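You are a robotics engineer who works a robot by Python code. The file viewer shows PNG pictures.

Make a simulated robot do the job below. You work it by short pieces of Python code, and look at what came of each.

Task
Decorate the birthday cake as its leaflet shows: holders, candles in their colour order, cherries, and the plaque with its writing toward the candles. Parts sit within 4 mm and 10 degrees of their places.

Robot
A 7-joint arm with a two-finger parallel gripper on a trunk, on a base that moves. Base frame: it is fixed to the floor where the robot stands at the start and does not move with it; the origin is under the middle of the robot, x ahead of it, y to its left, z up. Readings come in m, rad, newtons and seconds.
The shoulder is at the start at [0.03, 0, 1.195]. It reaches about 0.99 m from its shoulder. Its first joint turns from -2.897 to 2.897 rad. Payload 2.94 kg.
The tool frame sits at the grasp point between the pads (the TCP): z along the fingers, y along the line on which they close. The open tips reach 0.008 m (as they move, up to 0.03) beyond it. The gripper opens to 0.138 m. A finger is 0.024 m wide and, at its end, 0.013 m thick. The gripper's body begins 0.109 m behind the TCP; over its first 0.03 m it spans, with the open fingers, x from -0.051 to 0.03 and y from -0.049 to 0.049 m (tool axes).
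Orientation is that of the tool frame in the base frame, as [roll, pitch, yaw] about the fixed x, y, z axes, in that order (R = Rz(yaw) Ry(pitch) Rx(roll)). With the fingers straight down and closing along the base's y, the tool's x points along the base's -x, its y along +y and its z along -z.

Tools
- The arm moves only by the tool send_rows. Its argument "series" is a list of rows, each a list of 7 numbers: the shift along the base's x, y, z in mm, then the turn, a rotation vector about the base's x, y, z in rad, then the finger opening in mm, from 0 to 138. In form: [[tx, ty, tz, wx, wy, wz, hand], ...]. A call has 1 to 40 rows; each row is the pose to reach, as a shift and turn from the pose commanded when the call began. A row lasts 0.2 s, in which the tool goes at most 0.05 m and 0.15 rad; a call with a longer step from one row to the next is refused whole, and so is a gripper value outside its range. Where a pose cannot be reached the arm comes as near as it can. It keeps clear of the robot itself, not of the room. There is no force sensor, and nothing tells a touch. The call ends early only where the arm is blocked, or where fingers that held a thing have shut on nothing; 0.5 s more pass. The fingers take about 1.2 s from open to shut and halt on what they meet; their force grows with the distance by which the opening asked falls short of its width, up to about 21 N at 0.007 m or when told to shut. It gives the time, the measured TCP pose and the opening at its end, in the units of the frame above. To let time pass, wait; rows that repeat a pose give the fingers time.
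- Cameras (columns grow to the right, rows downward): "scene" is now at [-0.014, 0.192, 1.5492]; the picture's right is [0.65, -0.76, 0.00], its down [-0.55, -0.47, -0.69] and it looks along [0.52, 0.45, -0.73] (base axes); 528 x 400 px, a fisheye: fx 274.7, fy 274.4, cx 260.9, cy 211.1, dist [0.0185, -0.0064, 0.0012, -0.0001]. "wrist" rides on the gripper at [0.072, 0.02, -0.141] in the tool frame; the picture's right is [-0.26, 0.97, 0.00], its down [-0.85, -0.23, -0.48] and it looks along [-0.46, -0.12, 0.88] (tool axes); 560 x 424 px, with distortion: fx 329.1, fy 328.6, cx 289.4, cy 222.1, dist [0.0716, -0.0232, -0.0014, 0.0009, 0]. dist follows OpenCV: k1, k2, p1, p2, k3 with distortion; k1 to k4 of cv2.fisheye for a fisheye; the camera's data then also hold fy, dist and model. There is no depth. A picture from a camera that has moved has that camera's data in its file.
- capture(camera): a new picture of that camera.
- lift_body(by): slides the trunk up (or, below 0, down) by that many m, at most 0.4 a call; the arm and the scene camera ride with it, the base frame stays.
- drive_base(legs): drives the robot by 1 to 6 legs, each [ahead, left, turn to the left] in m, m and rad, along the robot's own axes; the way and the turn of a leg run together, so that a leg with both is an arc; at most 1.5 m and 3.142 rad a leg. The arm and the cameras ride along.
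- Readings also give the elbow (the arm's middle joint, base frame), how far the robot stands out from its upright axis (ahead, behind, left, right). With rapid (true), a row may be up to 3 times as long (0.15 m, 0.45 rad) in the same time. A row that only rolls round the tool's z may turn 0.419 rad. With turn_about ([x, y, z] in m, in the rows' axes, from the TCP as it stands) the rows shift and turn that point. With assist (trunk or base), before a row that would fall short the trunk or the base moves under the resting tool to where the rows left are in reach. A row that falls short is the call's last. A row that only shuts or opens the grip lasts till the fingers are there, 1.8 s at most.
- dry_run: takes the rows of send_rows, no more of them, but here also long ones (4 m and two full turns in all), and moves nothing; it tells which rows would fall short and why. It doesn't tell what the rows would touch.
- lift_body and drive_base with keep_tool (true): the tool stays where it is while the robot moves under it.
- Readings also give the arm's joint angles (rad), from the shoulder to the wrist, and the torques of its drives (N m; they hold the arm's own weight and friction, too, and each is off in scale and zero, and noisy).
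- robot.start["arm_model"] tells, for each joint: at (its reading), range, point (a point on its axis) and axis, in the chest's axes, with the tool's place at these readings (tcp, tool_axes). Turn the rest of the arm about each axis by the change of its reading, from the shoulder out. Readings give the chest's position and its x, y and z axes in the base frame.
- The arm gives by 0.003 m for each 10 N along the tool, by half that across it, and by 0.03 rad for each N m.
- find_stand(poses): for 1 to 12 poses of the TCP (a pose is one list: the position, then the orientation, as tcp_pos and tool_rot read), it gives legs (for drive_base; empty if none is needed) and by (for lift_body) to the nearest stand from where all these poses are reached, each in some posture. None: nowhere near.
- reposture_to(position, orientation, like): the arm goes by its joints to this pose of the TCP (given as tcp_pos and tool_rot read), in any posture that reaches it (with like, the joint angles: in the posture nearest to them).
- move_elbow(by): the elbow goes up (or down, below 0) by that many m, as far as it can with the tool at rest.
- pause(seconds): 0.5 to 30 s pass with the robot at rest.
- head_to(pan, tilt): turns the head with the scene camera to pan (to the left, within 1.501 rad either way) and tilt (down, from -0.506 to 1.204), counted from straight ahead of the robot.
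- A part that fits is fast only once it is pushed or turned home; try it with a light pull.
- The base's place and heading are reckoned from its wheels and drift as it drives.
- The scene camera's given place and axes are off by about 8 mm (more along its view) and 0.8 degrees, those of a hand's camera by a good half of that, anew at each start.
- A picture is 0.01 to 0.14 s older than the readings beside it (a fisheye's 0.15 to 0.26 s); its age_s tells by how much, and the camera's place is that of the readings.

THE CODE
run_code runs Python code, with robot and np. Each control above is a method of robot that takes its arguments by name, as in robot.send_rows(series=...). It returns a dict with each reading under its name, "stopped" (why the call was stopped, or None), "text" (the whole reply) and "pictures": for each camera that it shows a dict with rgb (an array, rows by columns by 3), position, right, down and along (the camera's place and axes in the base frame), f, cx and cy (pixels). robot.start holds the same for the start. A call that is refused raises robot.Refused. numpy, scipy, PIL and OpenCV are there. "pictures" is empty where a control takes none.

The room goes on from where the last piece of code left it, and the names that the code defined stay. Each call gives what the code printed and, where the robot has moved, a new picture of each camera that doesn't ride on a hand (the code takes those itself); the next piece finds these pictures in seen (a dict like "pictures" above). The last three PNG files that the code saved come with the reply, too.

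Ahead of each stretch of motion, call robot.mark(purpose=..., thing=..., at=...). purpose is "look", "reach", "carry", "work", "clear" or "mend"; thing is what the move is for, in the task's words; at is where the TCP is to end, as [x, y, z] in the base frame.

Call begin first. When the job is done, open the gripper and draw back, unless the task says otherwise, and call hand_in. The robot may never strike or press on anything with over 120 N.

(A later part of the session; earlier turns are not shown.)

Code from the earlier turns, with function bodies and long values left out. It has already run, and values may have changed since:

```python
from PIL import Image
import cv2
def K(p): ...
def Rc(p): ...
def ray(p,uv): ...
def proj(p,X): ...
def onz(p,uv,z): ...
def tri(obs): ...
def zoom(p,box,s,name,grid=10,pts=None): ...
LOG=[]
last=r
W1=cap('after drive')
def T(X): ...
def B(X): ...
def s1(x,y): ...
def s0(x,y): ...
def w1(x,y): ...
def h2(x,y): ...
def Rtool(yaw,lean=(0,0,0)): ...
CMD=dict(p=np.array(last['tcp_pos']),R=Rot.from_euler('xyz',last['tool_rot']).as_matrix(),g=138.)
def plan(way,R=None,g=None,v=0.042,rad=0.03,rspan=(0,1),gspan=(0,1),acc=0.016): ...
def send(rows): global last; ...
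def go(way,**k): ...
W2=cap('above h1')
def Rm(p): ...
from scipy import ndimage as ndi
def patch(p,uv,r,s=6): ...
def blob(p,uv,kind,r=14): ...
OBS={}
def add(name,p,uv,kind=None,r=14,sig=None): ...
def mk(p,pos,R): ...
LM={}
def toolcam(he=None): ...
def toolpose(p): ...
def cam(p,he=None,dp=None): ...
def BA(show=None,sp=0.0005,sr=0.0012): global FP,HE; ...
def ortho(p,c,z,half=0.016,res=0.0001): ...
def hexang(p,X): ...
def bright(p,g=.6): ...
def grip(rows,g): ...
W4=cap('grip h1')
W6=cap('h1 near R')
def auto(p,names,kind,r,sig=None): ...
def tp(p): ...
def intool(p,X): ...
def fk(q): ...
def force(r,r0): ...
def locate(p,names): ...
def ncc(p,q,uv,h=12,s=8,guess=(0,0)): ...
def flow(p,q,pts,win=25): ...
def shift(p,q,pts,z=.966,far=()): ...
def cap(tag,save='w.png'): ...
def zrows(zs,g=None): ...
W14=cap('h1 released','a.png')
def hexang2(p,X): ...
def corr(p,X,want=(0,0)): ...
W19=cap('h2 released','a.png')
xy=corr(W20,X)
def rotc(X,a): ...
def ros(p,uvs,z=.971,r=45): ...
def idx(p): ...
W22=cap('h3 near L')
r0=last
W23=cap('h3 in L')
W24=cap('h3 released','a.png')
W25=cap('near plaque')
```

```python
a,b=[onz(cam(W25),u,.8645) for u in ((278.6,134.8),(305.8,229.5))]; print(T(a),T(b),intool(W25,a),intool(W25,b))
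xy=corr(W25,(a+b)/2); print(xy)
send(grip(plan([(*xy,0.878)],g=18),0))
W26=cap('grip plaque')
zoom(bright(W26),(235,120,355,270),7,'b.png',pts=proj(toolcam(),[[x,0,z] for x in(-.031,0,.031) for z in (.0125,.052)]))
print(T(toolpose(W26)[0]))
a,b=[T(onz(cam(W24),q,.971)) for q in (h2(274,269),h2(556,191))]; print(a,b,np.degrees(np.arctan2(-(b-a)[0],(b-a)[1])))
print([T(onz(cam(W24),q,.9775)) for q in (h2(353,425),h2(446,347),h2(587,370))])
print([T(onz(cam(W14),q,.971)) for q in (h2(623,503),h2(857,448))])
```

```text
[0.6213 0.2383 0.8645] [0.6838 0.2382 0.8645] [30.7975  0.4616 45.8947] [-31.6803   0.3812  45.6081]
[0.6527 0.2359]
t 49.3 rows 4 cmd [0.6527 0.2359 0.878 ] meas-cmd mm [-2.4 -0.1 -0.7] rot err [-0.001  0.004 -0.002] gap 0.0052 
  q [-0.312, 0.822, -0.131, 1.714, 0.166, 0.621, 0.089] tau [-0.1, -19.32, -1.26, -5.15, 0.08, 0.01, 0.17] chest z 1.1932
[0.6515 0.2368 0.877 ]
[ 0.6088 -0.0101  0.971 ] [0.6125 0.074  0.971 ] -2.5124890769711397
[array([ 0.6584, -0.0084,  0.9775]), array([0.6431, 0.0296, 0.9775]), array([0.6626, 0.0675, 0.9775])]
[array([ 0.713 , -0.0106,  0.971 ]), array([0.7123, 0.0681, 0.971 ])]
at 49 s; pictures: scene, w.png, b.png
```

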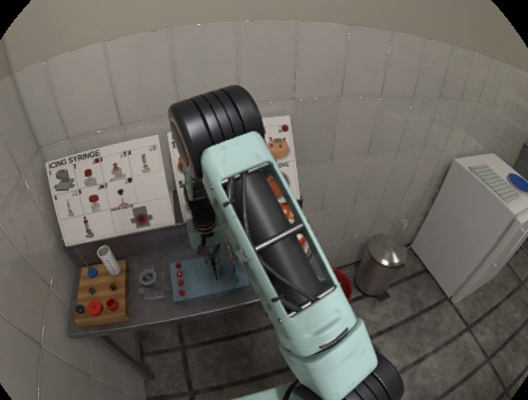

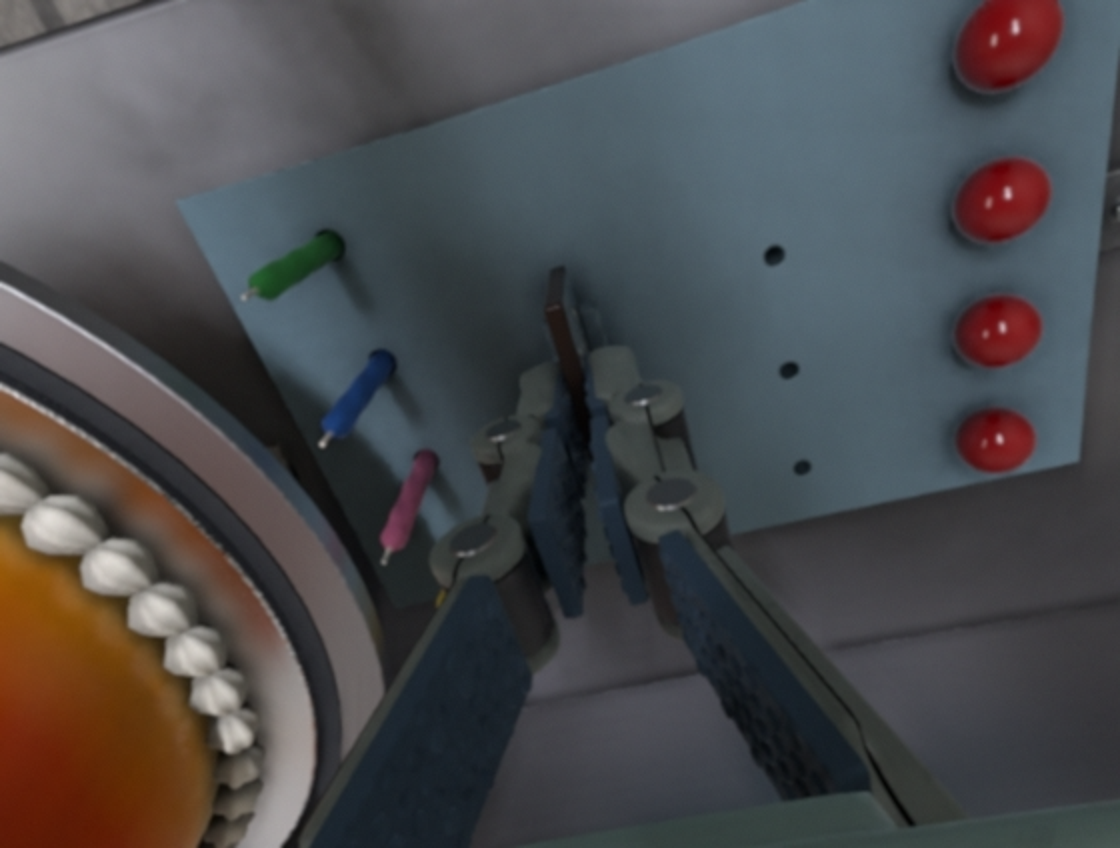

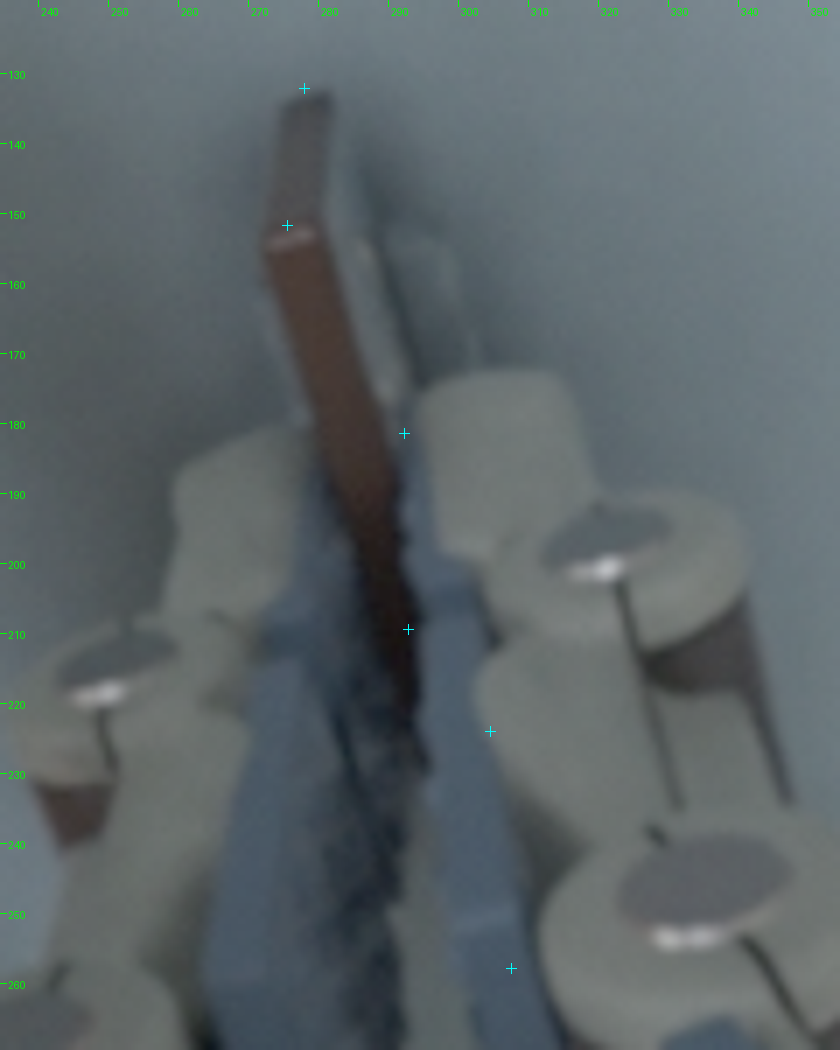

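```python
robot.mark(purpose='carry',thing='plaque',at=list(B((0.7135,0.026,1.017))))
go([(*xy,0.98),(0.675,0.185,1.075),(0.7132,0.0255,1.075),(0.7132,0.0255,1.040)],R=Rtool(87.3),rad=[.05,.05,.025],rspan=(.2,.93))
W27=cap('plaque near'); r0=last
print(T(toolpose(W27)[0]))
zoom(W27,(235,90,355,240),7,'b.png',pts=proj(toolcam(),[[x,0,.069] for x in(.0387,)]))
```

```text
t 53.0 rows 17 cmd [0.7132 0.0255 1.04  ] meas-cmd mm [-0.1  0.4 -1.6] rot err [-0.004 -0.003  0.001] gap 0.0052 
  q [0.246, 0.672, 0.106, 1.424, -0.08, 1.045, -1.649] tau [-0.4, -20.58, 0.21, -7.07, -0.01, -0.05, 0.17] chest z 1.1951
[0.713  0.0262 1.0388]
at 53 s; pictures: scene, w.png, b.png
```

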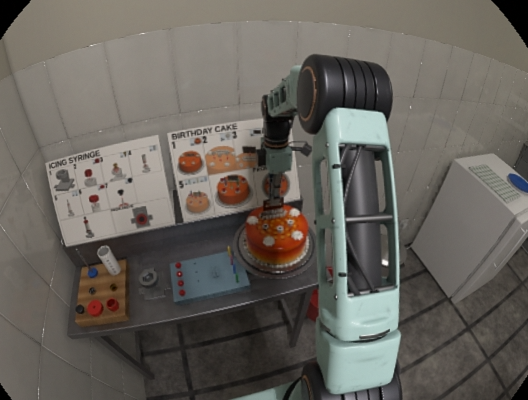

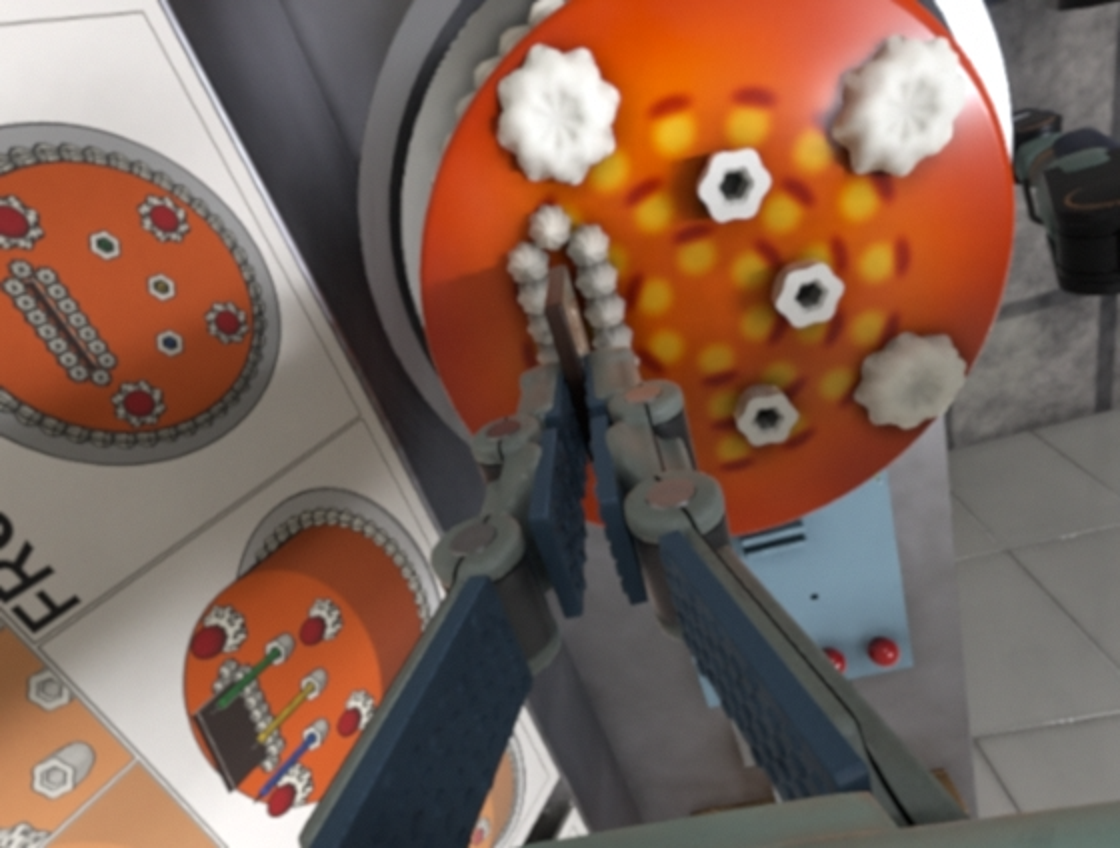

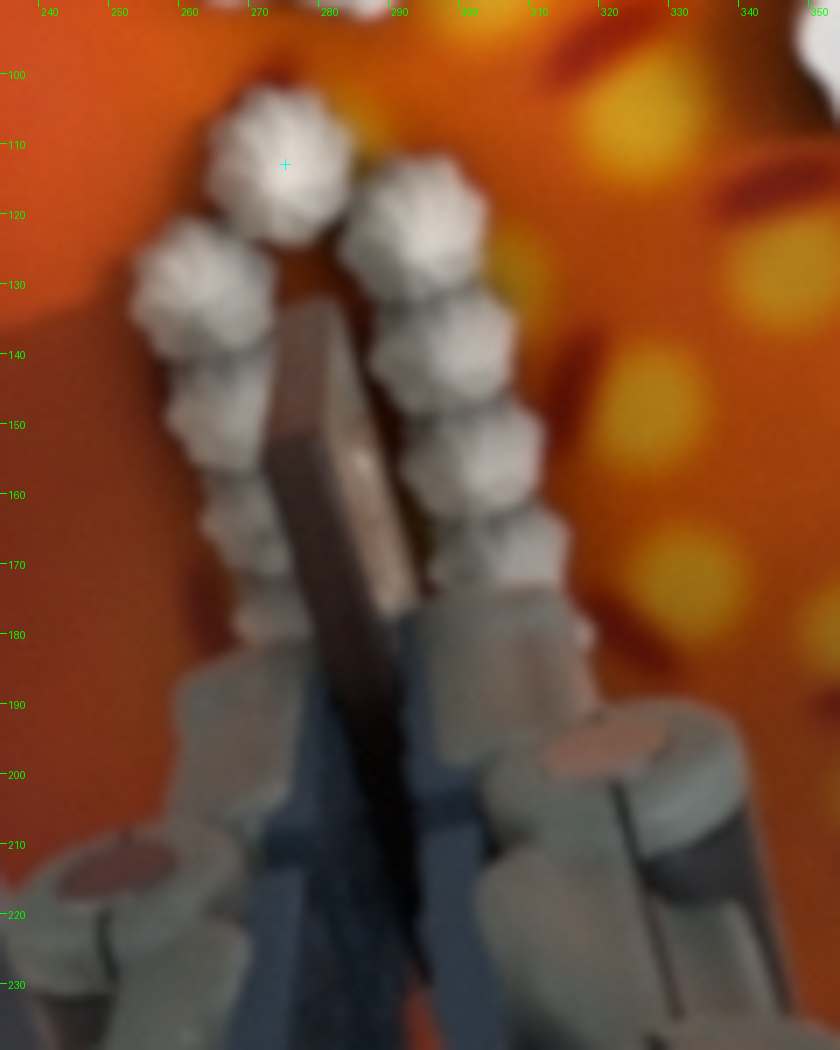

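```python
robot.mark(purpose='work',thing='plaque',at=list(B((0.7132,0.0255,1.017))))
go([(0.7132,0.0255,1.0148)],v=.007,acc=.005)
W28=cap('plaque in'); print('F',force(last,r0),T(toolpose(W28)[0]))
zoom(W28,(235,90,355,240),7,'b.png',pts=proj(toolcam(),[[.0387,0,.047],[.031,0,.0125],[.031,0,.052]]))
Image.fromarray(bright(W27)['rgb']).crop((80,270,210,424)).rotate(-125,expand=True,resample=Image.BICUBIC).resize((1000,1000),Image.LANCZOS).save('a.png')
```

```text
t 54.3 rows 5 cmd [0.7132 0.0255 1.0148] meas-cmd mm [-0.4 -0.3  2.5] rot err [-0.004 -0.005 -0.001] gap 0.0048 
  q [0.246, 0.702, 0.105, 1.44, -0.084, 0.998, -1.644] tau [0.12, -14.19, -0.19, -4.76, -0.06, -0.49, 0.19] chest z 1.1959
F [  2.6  -1.  -11.8] [0.7133 0.0265 1.0193]
at 54 s; pictures: scene, w.png, b.png, a.png
```

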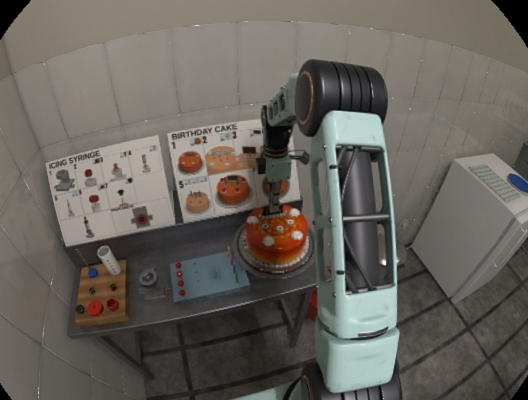

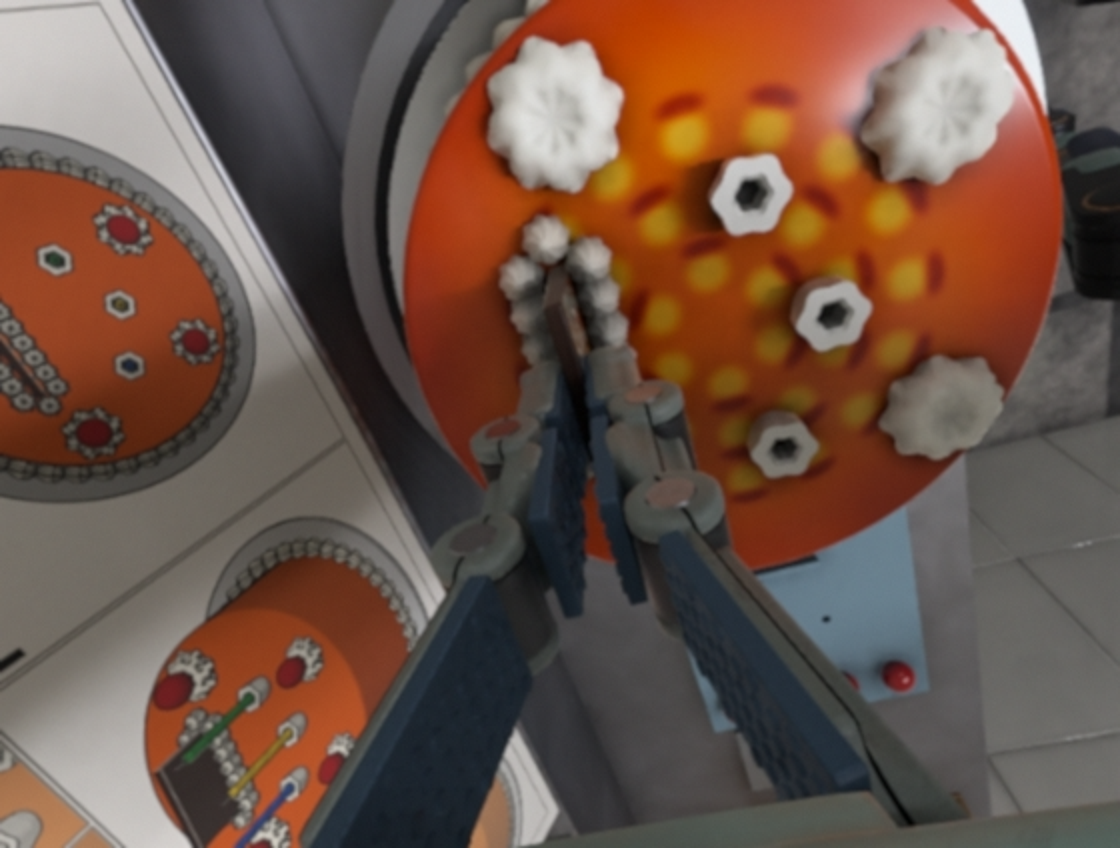

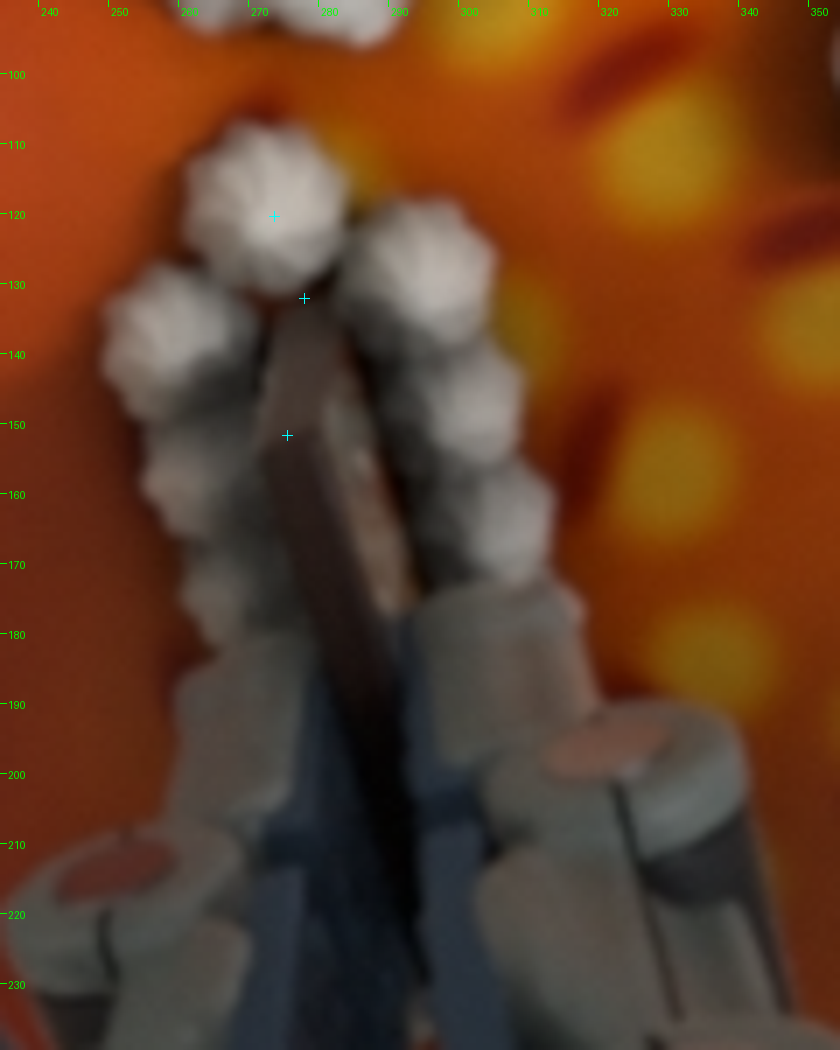

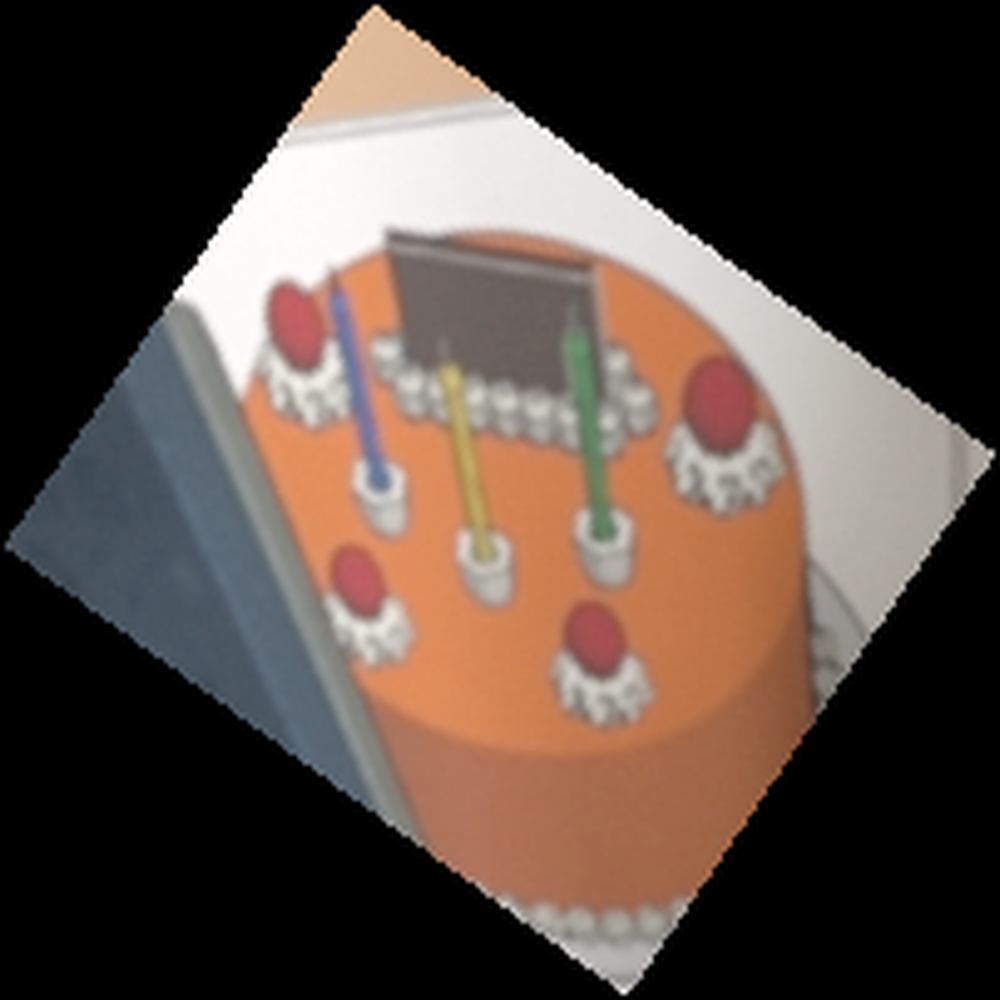

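```python
robot.mark(purpose='clear',thing='plaque',at=list(B((0.7132,0.0255,1.055))))
send(zrows([1.0192])+zrows([1.0192],22)+zrows([1.027,1.043,1.055],22))
W29=cap('plaque released')
zoom(W29,(235,90,355,260),6,'b.png',pts=proj(toolcam(),[[x,0,z] for x in(-.0317,.0305) for z in (.048,.0875)]))
print(T(toolpose(W29)[0]))
```

```text
t 55.9 rows 5 cmd [0.7132 0.0255 1.055 ] meas-cmd mm [ 0.7  1.  -1.8] rot err [-0.002  0.003 -0.   ] gap 0.0218 
  q [0.25, 0.66, 0.112, 1.401, -0.08, 1.086, -1.649] tau [0.05, -19.17, 0.37, -7.44, 0.02, 0.1, 0.09] chest z 1.1954
[0.7139 0.0253 1.0548]
at 56 s; pictures: scene, w.png, b.png
```

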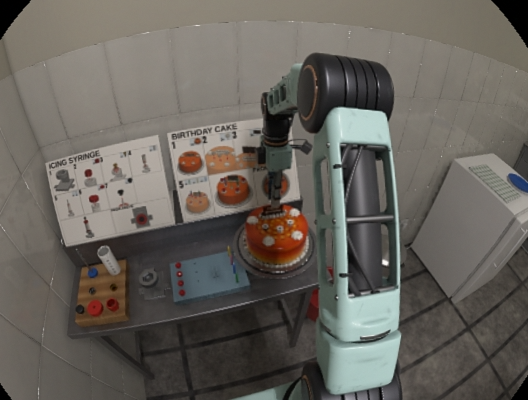

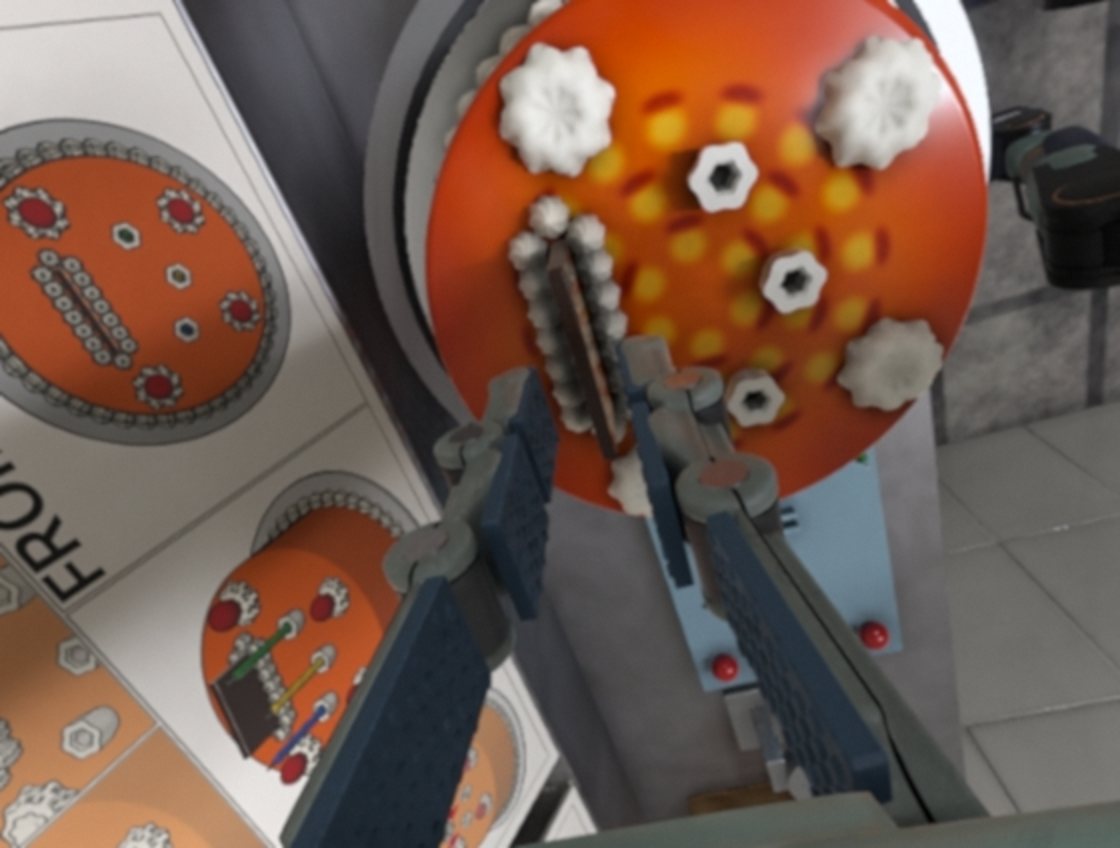

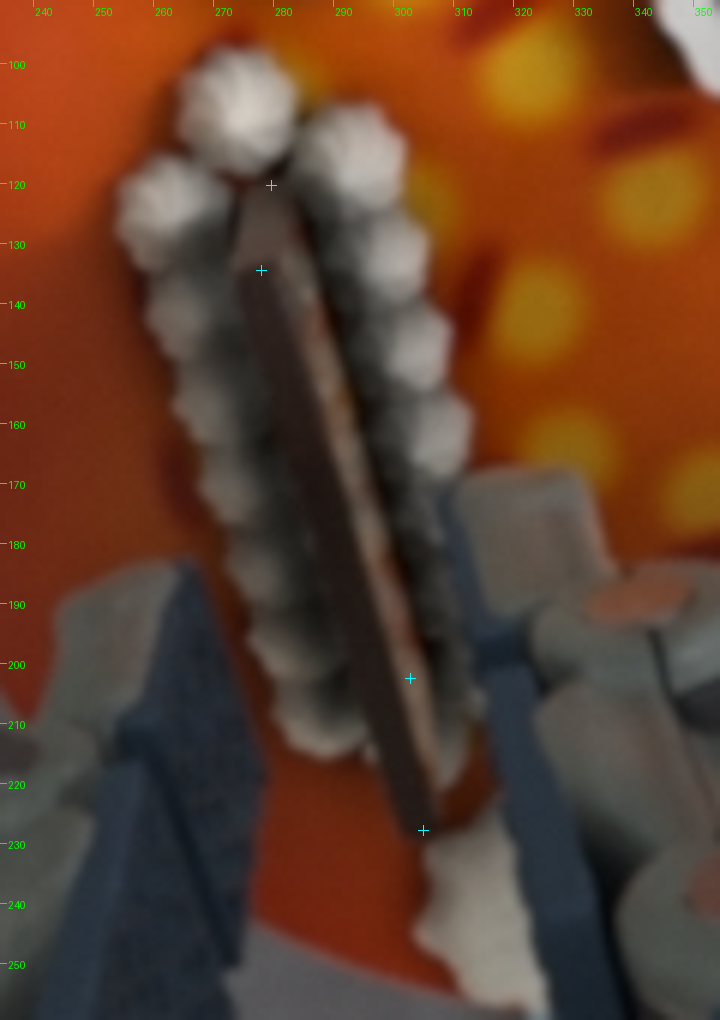

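```python
for n,a,b in (('NL',(239.6,158.5),(79.5,345.5)),('NR',(179.6,174),(29.8,394.8))):
    X,e=tri([(cam(W1),a),(cam(W2),b)]);print(n,T(X),e)
for n,o in dict(NL=[(W24,h2(554,190)),(W27,h2(919,384)),(W29,h2(897,366))],NR=[(W24,h2(264,268)),(W27,h2(910,101)),(W29,h2(888,98))],FR=[(W24,h2(330,539)),(W27,h2(561,114)),(W29,h2(559,109))],
   HL=[(W24,h2(587,370.5)),(W27,h2(767,419)),(W29,h2(755,400))],HM=[(W24,h2(445,348)),(W27,h2(810,295)),(W29,h2(795,282))],HR=[(W24,h2(352,426)),(W27,h2(735,185)),(W29,h2(724,177))]).items():
    X,e=tri([(cam(p),u) for p,u in o]);print(n,T(X),e)
ROS=dict(NL=(.6125,.074),NR=(.6088,-.0101),FL=(.7035,.094),FR=(.697,-.040))
rows=[]
for p in (W24,W27,W19):
    ims=[]
    for k,c in ROS.items():
        im=ortho(p,c,.978,.024,.00015)[0].copy(); im=np.clip((im.astype(float)-np.percentile(im[100:220,100:220],1)+40)*2.2,0,255).astype(np.uint8); h=len(im)//2; cv2.circle(im,(h,h),int(.008/.00015),(0,255,255),1); cv2.drawMarker(im,(h,h),(0,0,255),0,8); ims.append(im)
    rows.append(np.hstack(ims))
Image.fromarray(np.vstack(rows)).save('a.png')
# cherry outline as angular radius
for p,k in ((W4,'c1'),(W4,'c2'),(W4,'c4'),(W26,'c3'),(W26,'c4')):
    uv=proj(cam(p),[LM[k]])[0]; a,f,(cx,cy)=patch(p,uv,32); v=a[...,0]-a[...,1]; m=ndi.binary_fill_holes(v>10); l,_=ndi.label(m); m=(l==l[cy,cx]).astype(np.uint8)
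    c=max(cv2.findContours(m,cv2.RETR_EXTERNAL,cv2.CHAIN_APPROX_NONE)[0],key=len)[::40,0]
    print(k,[round(float(np.linalg.norm(np.cross(LM[k]-o,d))*1000),1) for o,d in [ray(cam(p),f(*q)) for q in c]])
zoom(bright(W29),(340,295,460,355),9,'b.png')
```

```text
NL [0.6086 0.0723 0.9763] [1.4, 1.4]
NR [ 0.6085 -0.013   0.9749] [1.1, 1.1]
NL [0.6119 0.0734 0.9707] [0.3, 0.5, 0.5]
NR [ 0.6078 -0.013   0.9705] [0.0, 0.6, 0.6]
FR [ 0.6997 -0.0408  0.9702] [0.4, 1.1, 1.2]
HL [0.6627 0.0673 0.9771] [0.3, 0.5, 0.5]
HM [0.643  0.0292 0.9781] [0.2, 0.4, 0.4]
HR [ 0.6583 -0.0087  0.978 ] [0.2, 0.6, 0.7]
c1 [9.9, 9.9, 10.0, 10.2, 10.3, 10.4, 10.4, 10.5, 10.6, 10.7, 10.7, 10.7, 10.7, 10.7, 10.6, 10.5, 10.4, 10.4, 10.1, 10.0, 9.9, 9.8]
c2 [10.0, 10.0, 10.2, 10.4, 10.5, 10.4, 10.4, 10.5, 10.4, 10.2, 10.3, 10.3, 10.6, 10.3, 10.1, 9.9, 9.9, 9.9, 9.9, 9.9, 10.0]
c4 [10.2, 10.2, 10.4, 10.9, 10.8, 10.6, 10.9, 10.7, 10.4, 10.2, 10.1, 9.9, 9.8, 9.6, 9.6, 9.8, 9.9, 10.1, 10.2]
c3 [10.5, 11.0, 11.4, 11.6, 11.9, 11.8, 11.7, 11.3, 10.8, 10.2, 9.5, 8.9, 8.3, 8.2, 8.4, 8.8, 9.5, 10.1]
c4 [10.7, 10.8, 11.3, 11.4, 11.6, 11.4, 10.8, 10.4, 9.8, 9.3, 8.7, 8.6, 8.8, 9.2, 9.9, 10.1]
at 56 s; pictures: a.png, b.png
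```

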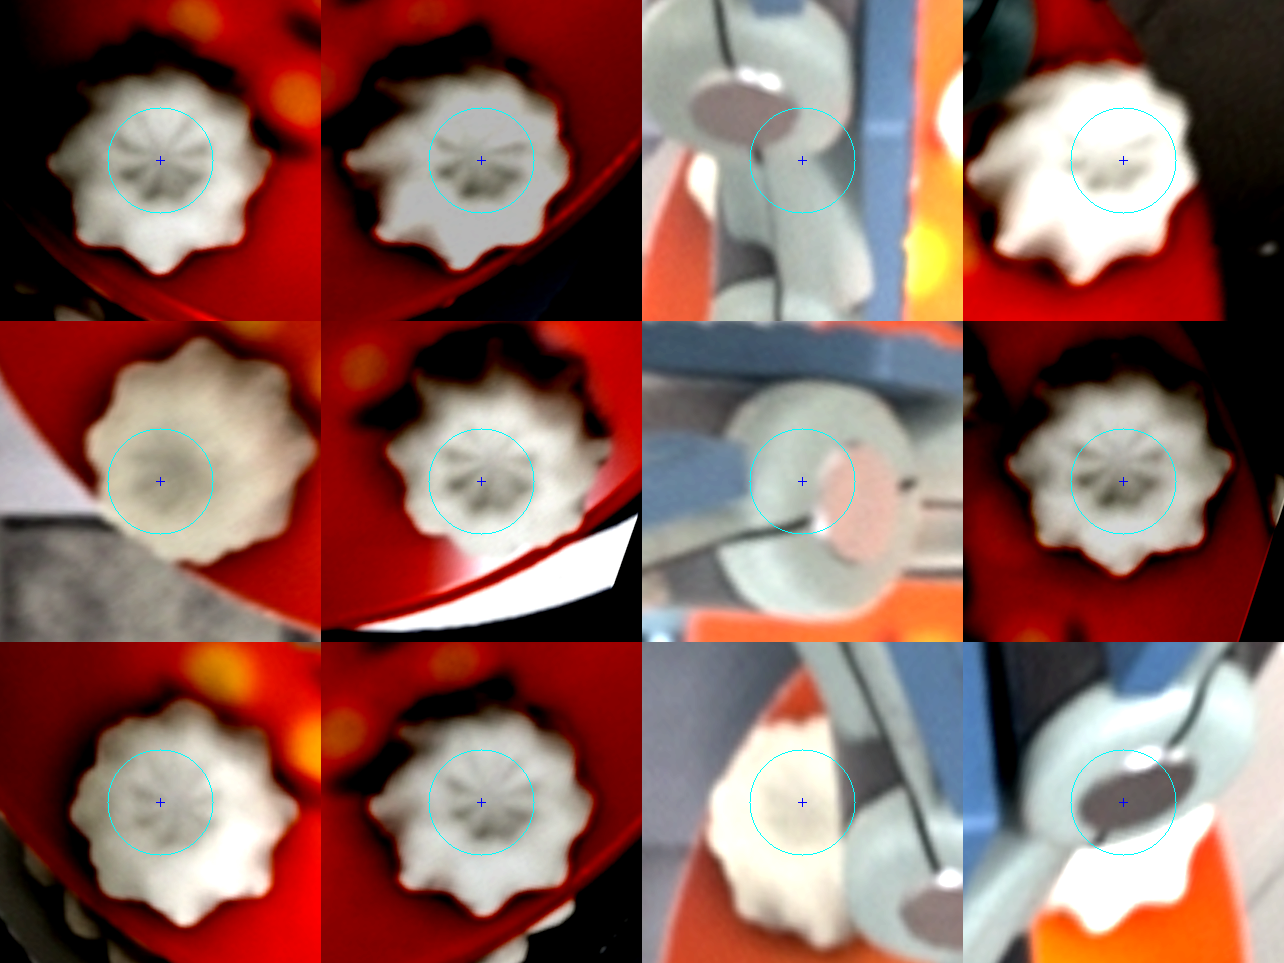

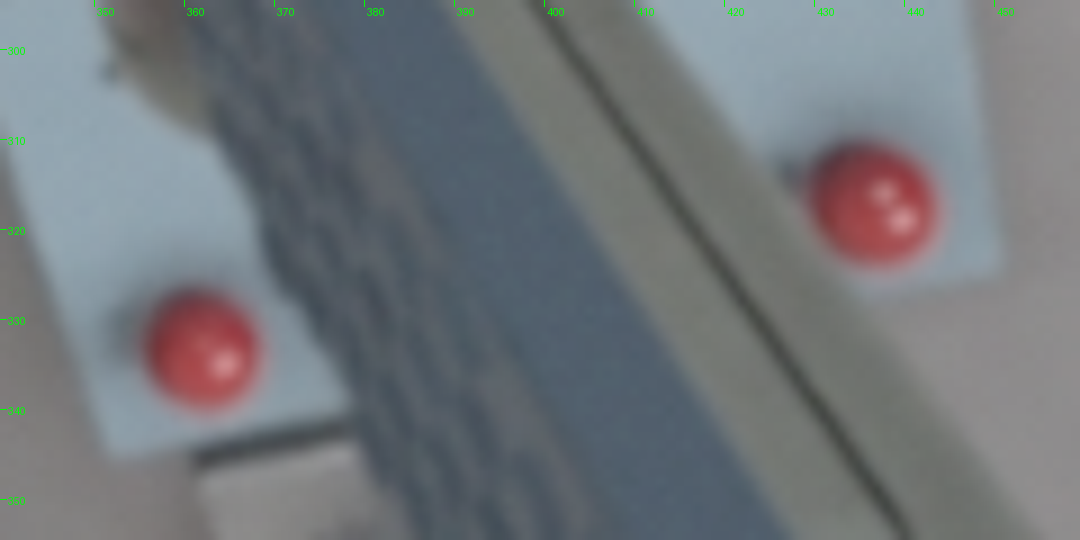

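```python
ROS=dict(NL=(.6125,.0738),NR=(.6085,-.0093),FL=(.7049,.0934),FR=(.698,-.0388))
def pick_cherry(k,name,up=1.075):
    c=T(LM[k]); xy=(c[0]+.0003,c[1]-.0015); p=T(CMD['p'])
    robot.mark(purpose='reach',thing=name,at=list(B((c[0],c[1],.859))))
    rows=plan([(p[0],p[1],up),(xy[0],xy[1]-.03,up),(*xy,.92),(*xy,.860)],R=Rtool(0),g=36,rad=[.02,.10,.03],rspan=(.04,.8),gspan=(.1,.6),acc=.013)
    send(grip(rows+[rows[-1]],13)); return xy
def cherry_in_hand(p):
    im=bright(p); zoom(im,(255,160,335,240),8,'b.png',pts=proj(toolcam(),[[0,0,.025]]))
    a,f,(cx,cy)=patch(p,(292.6,199.5),30); v=(a[...,0]-a[...,1])/(a[...,0]+a[...,1]+10); return v
xy=pick_cherry('c4','first cherry')
W30=cap('grip c4'); cherry_in_hand(W30); print(T(toolpose(W30)[0]))
```

```text
t 60.8 rows 19 cmd [0.7065 0.3511 0.86  ] meas-cmd mm [ 0.  -0.1 -0.7] rot err [-0.003  0.003  0.001] gap 0.0206 
  q [-0.463, 1.033, -0.129, 1.314, 0.155, 0.81, 0.288] tau [-0.03, -22.35, -1.14, -6.12, 0.1, 0.0, 0.16] chest z 1.195
[0.7055 0.3533 0.8596]
at 61 s; pictures: scene, w.png, b.png
```

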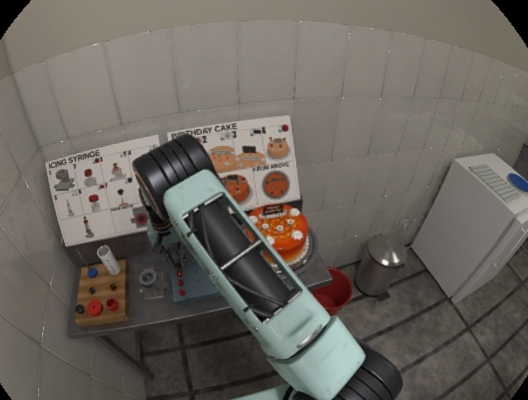

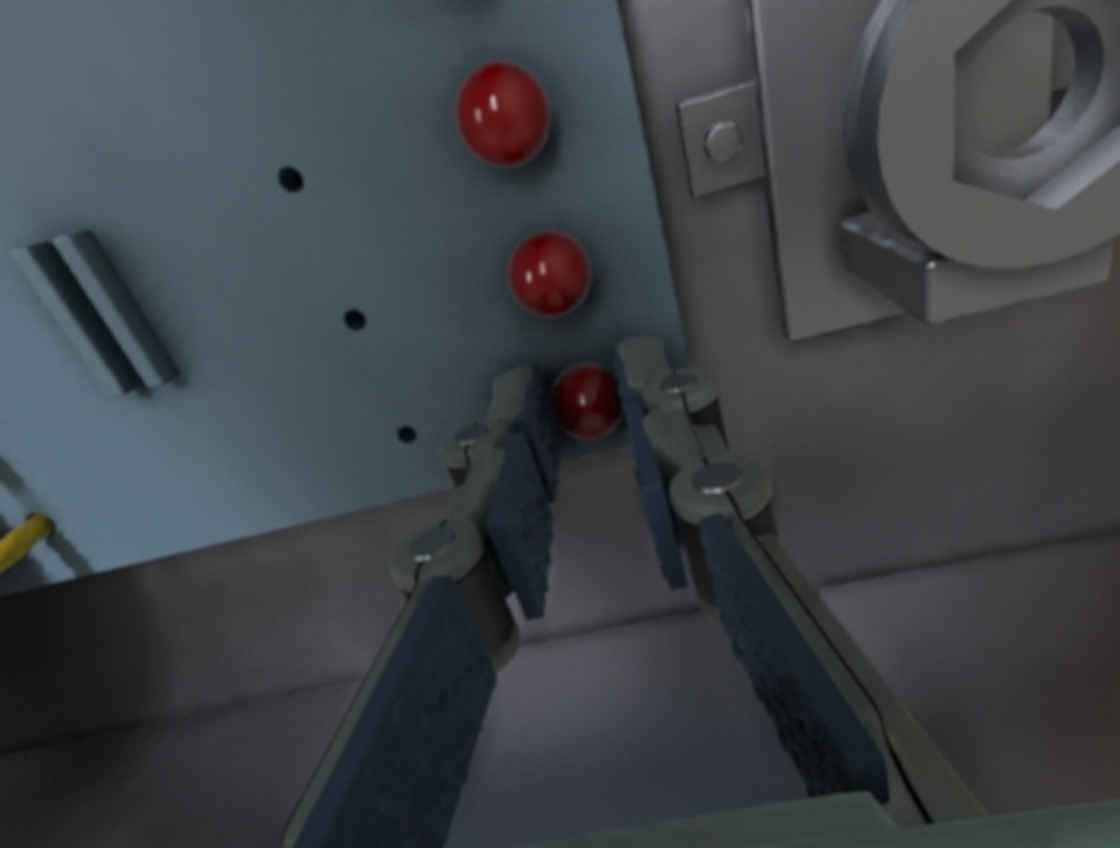

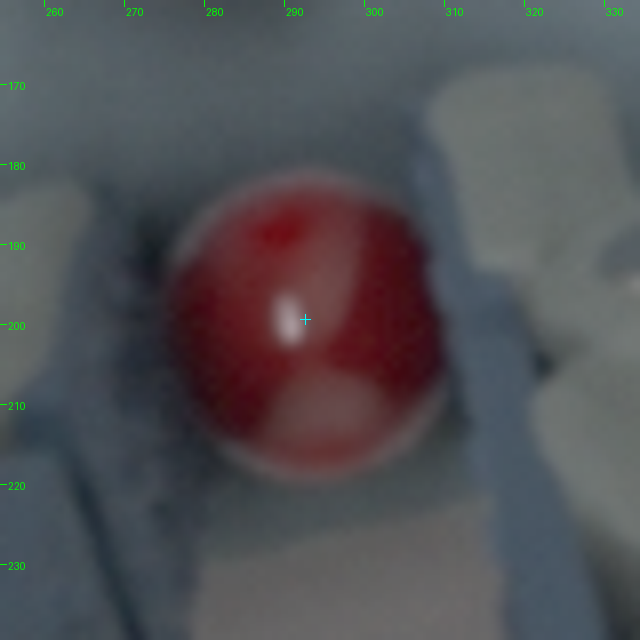

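```python
def carry_cherry(xy,k,yaw,name,up=1.075,hover=1.035):
    t=(ROS[k][0]-.0005,ROS[k][1]-.0008)
    robot.mark(purpose='carry',thing=name,at=list(B((*ROS[k],1.012))))
    go([(*xy,0.93),((xy[0]+t[0])/2,0.22,up),(*t,up),(*t,hover)],R=Rtool(yaw),rad=[.04,.06,.03],rspan=(.12,.9),acc=.013)
carry_cherry(xy,'FR',40,'first cherry')
W31=cap('c4 near FR'); r0=last; print(T(toolpose(W31)[0]))
def rosview(p,k,name='b.png'):
    ims=[]
    for z,r in ((.9665,.0182),(.978,.007)):
        im=ortho(p,ROS[k],z,.028,.0001)[0].copy(); h=len(im)//2; cv2.circle(im,(h,h),int(r/.0001),(0,255,255),1); cv2.drawMarker(im,(h,h),(0,0,255),0,8); ims.append(im)
    Image.fromarray(np.hstack(ims)).save(name)
rosview(W31,'FR'); rosview(W29,'FR','a.png')
```

```text
t 64.5 rows 16 cmd [ 0.6975 -0.0396  1.035 ] meas-cmd mm [-1.3  1.  -1.1] rot err [-0.005  0.001 -0.005] gap 0.0206 
  q [0.237, 0.679, -0.082, 1.428, 0.054, 1.038, -1.025] tau [0.2, -20.19, -0.75, -7.16, 0.05, 0.06, 0.15] chest z 1.1955
[ 0.697  -0.0388  1.0343]
at 64 s; pictures: scene, w.png, b.png, a.png
```

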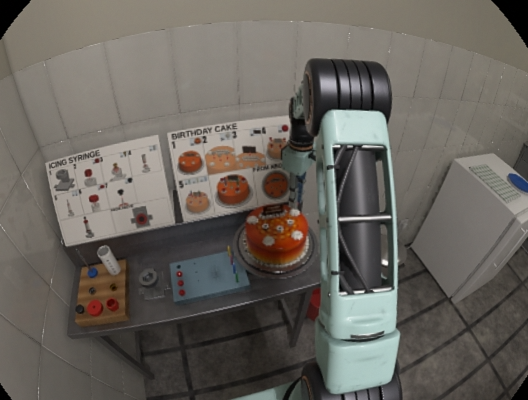

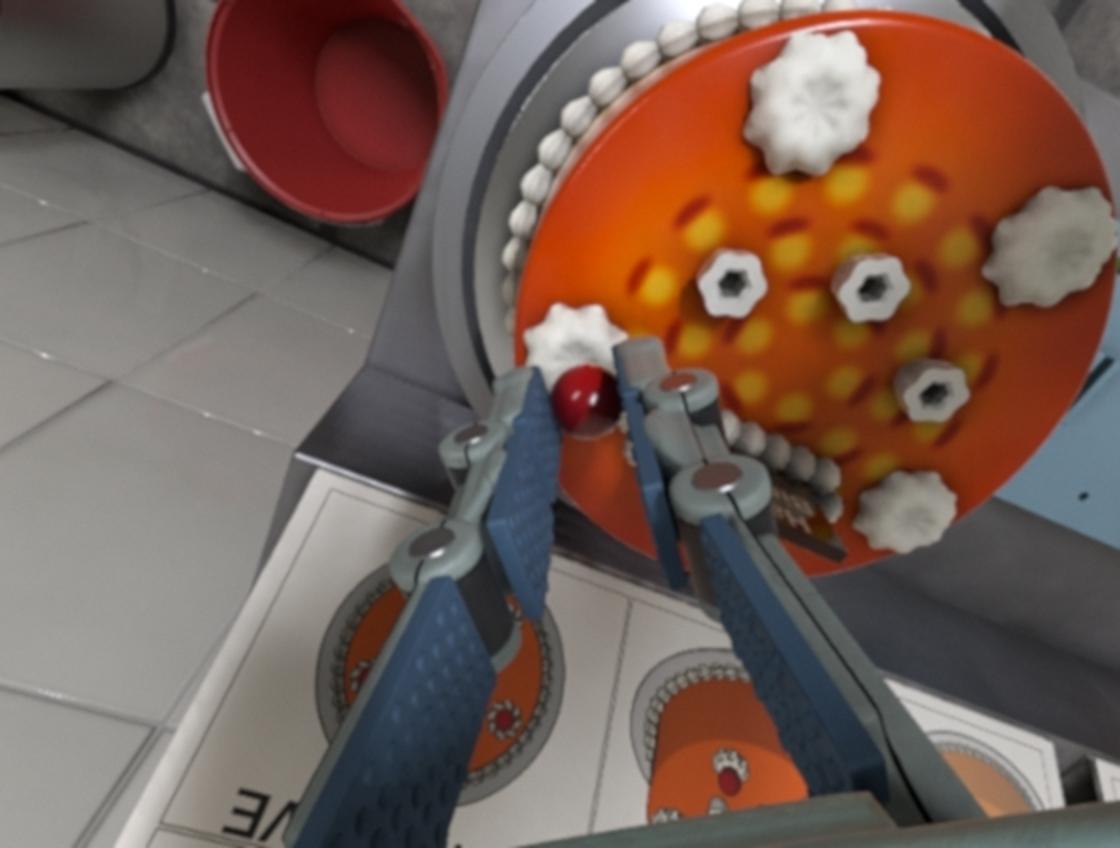

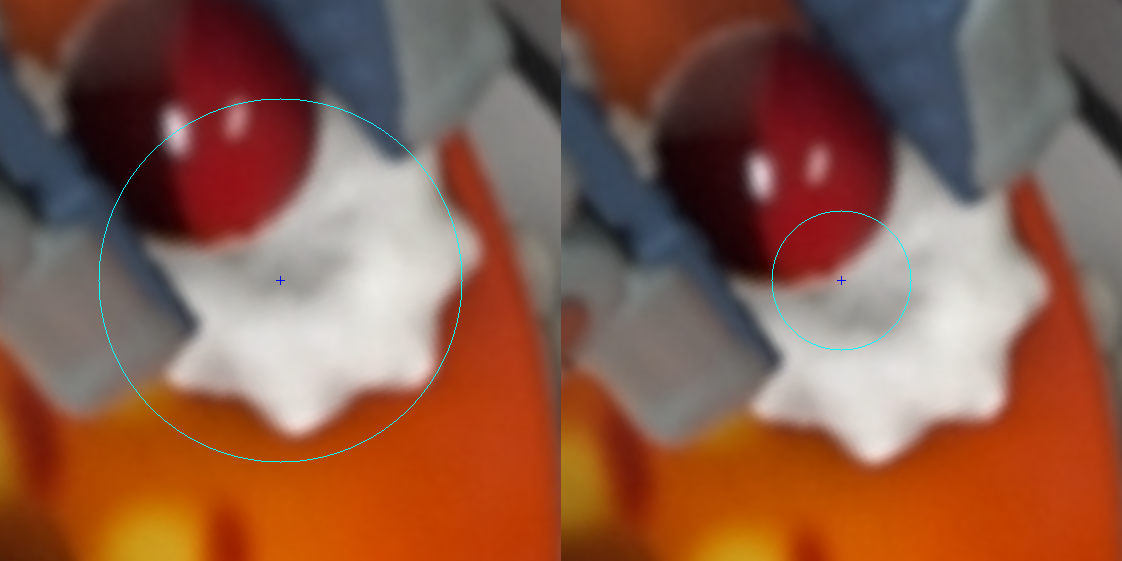

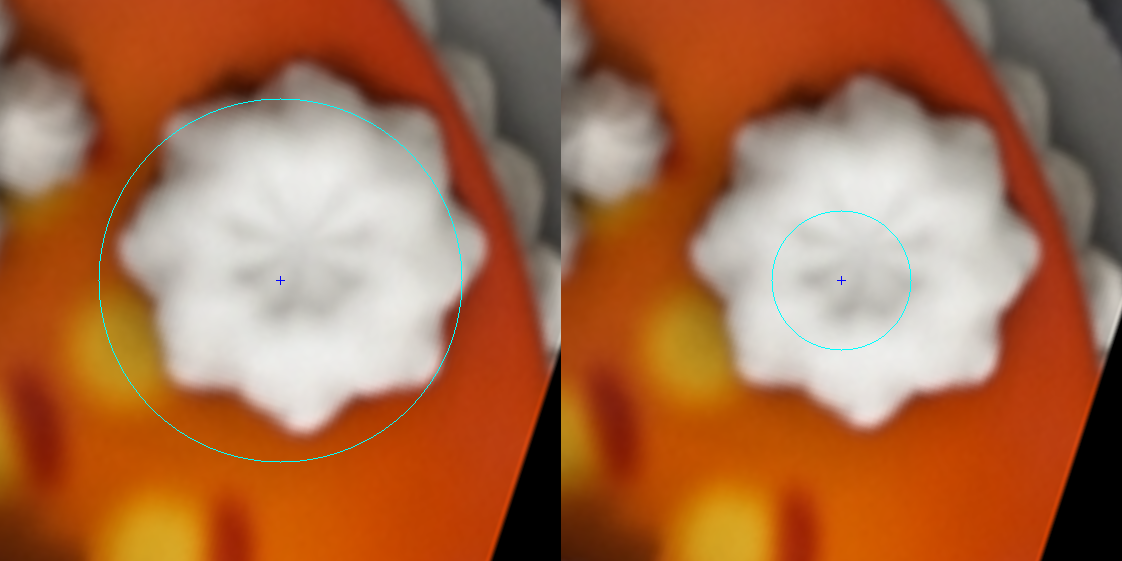

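```python
ROS=dict(NL=(.6119,.0734),NR=(.6078,-.013),FL=(.7080,.0950),FR=(.7012,-.0408))
xy=corr(W31,B((.7010,-.0406,.982)),(-.6,0)); print(xy)
go([(*xy,1.022),(*xy,1.0085)],v=.007,acc=.005,rad=.005)
W32=cap('c4 on FR'); print('F',force(last,r0),T(toolpose(W32)[0]),flow(W31,W32,[(293,200)],21))
zoom(W32,(245,140,345,240),8,'b.png',pts=proj(toolcam(),[[-.0006,0,.025]]))
rosview(W32,'FR','a.png')
```

```text
[ 0.7011 -0.0417]
t 65.8 rows 6 cmd [ 0.7011 -0.0417  1.0085] meas-cmd mm [-1.3  0.5  2.6] rot err [-0.003 -0.004 -0.004] gap 0.0206 
  q [0.244, 0.719, -0.077, 1.426, 0.058, 0.995, -1.028] tau [0.52, -16.87, -0.78, -4.77, 0.04, -0.19, 0.1] chest z 1.195
F [-0.6 -0.2 -5.9] [ 0.7004 -0.0408  1.0114] [[0.0138 0.0669]]
at 66 s; pictures: scene, w.png, b.png, a.png
```

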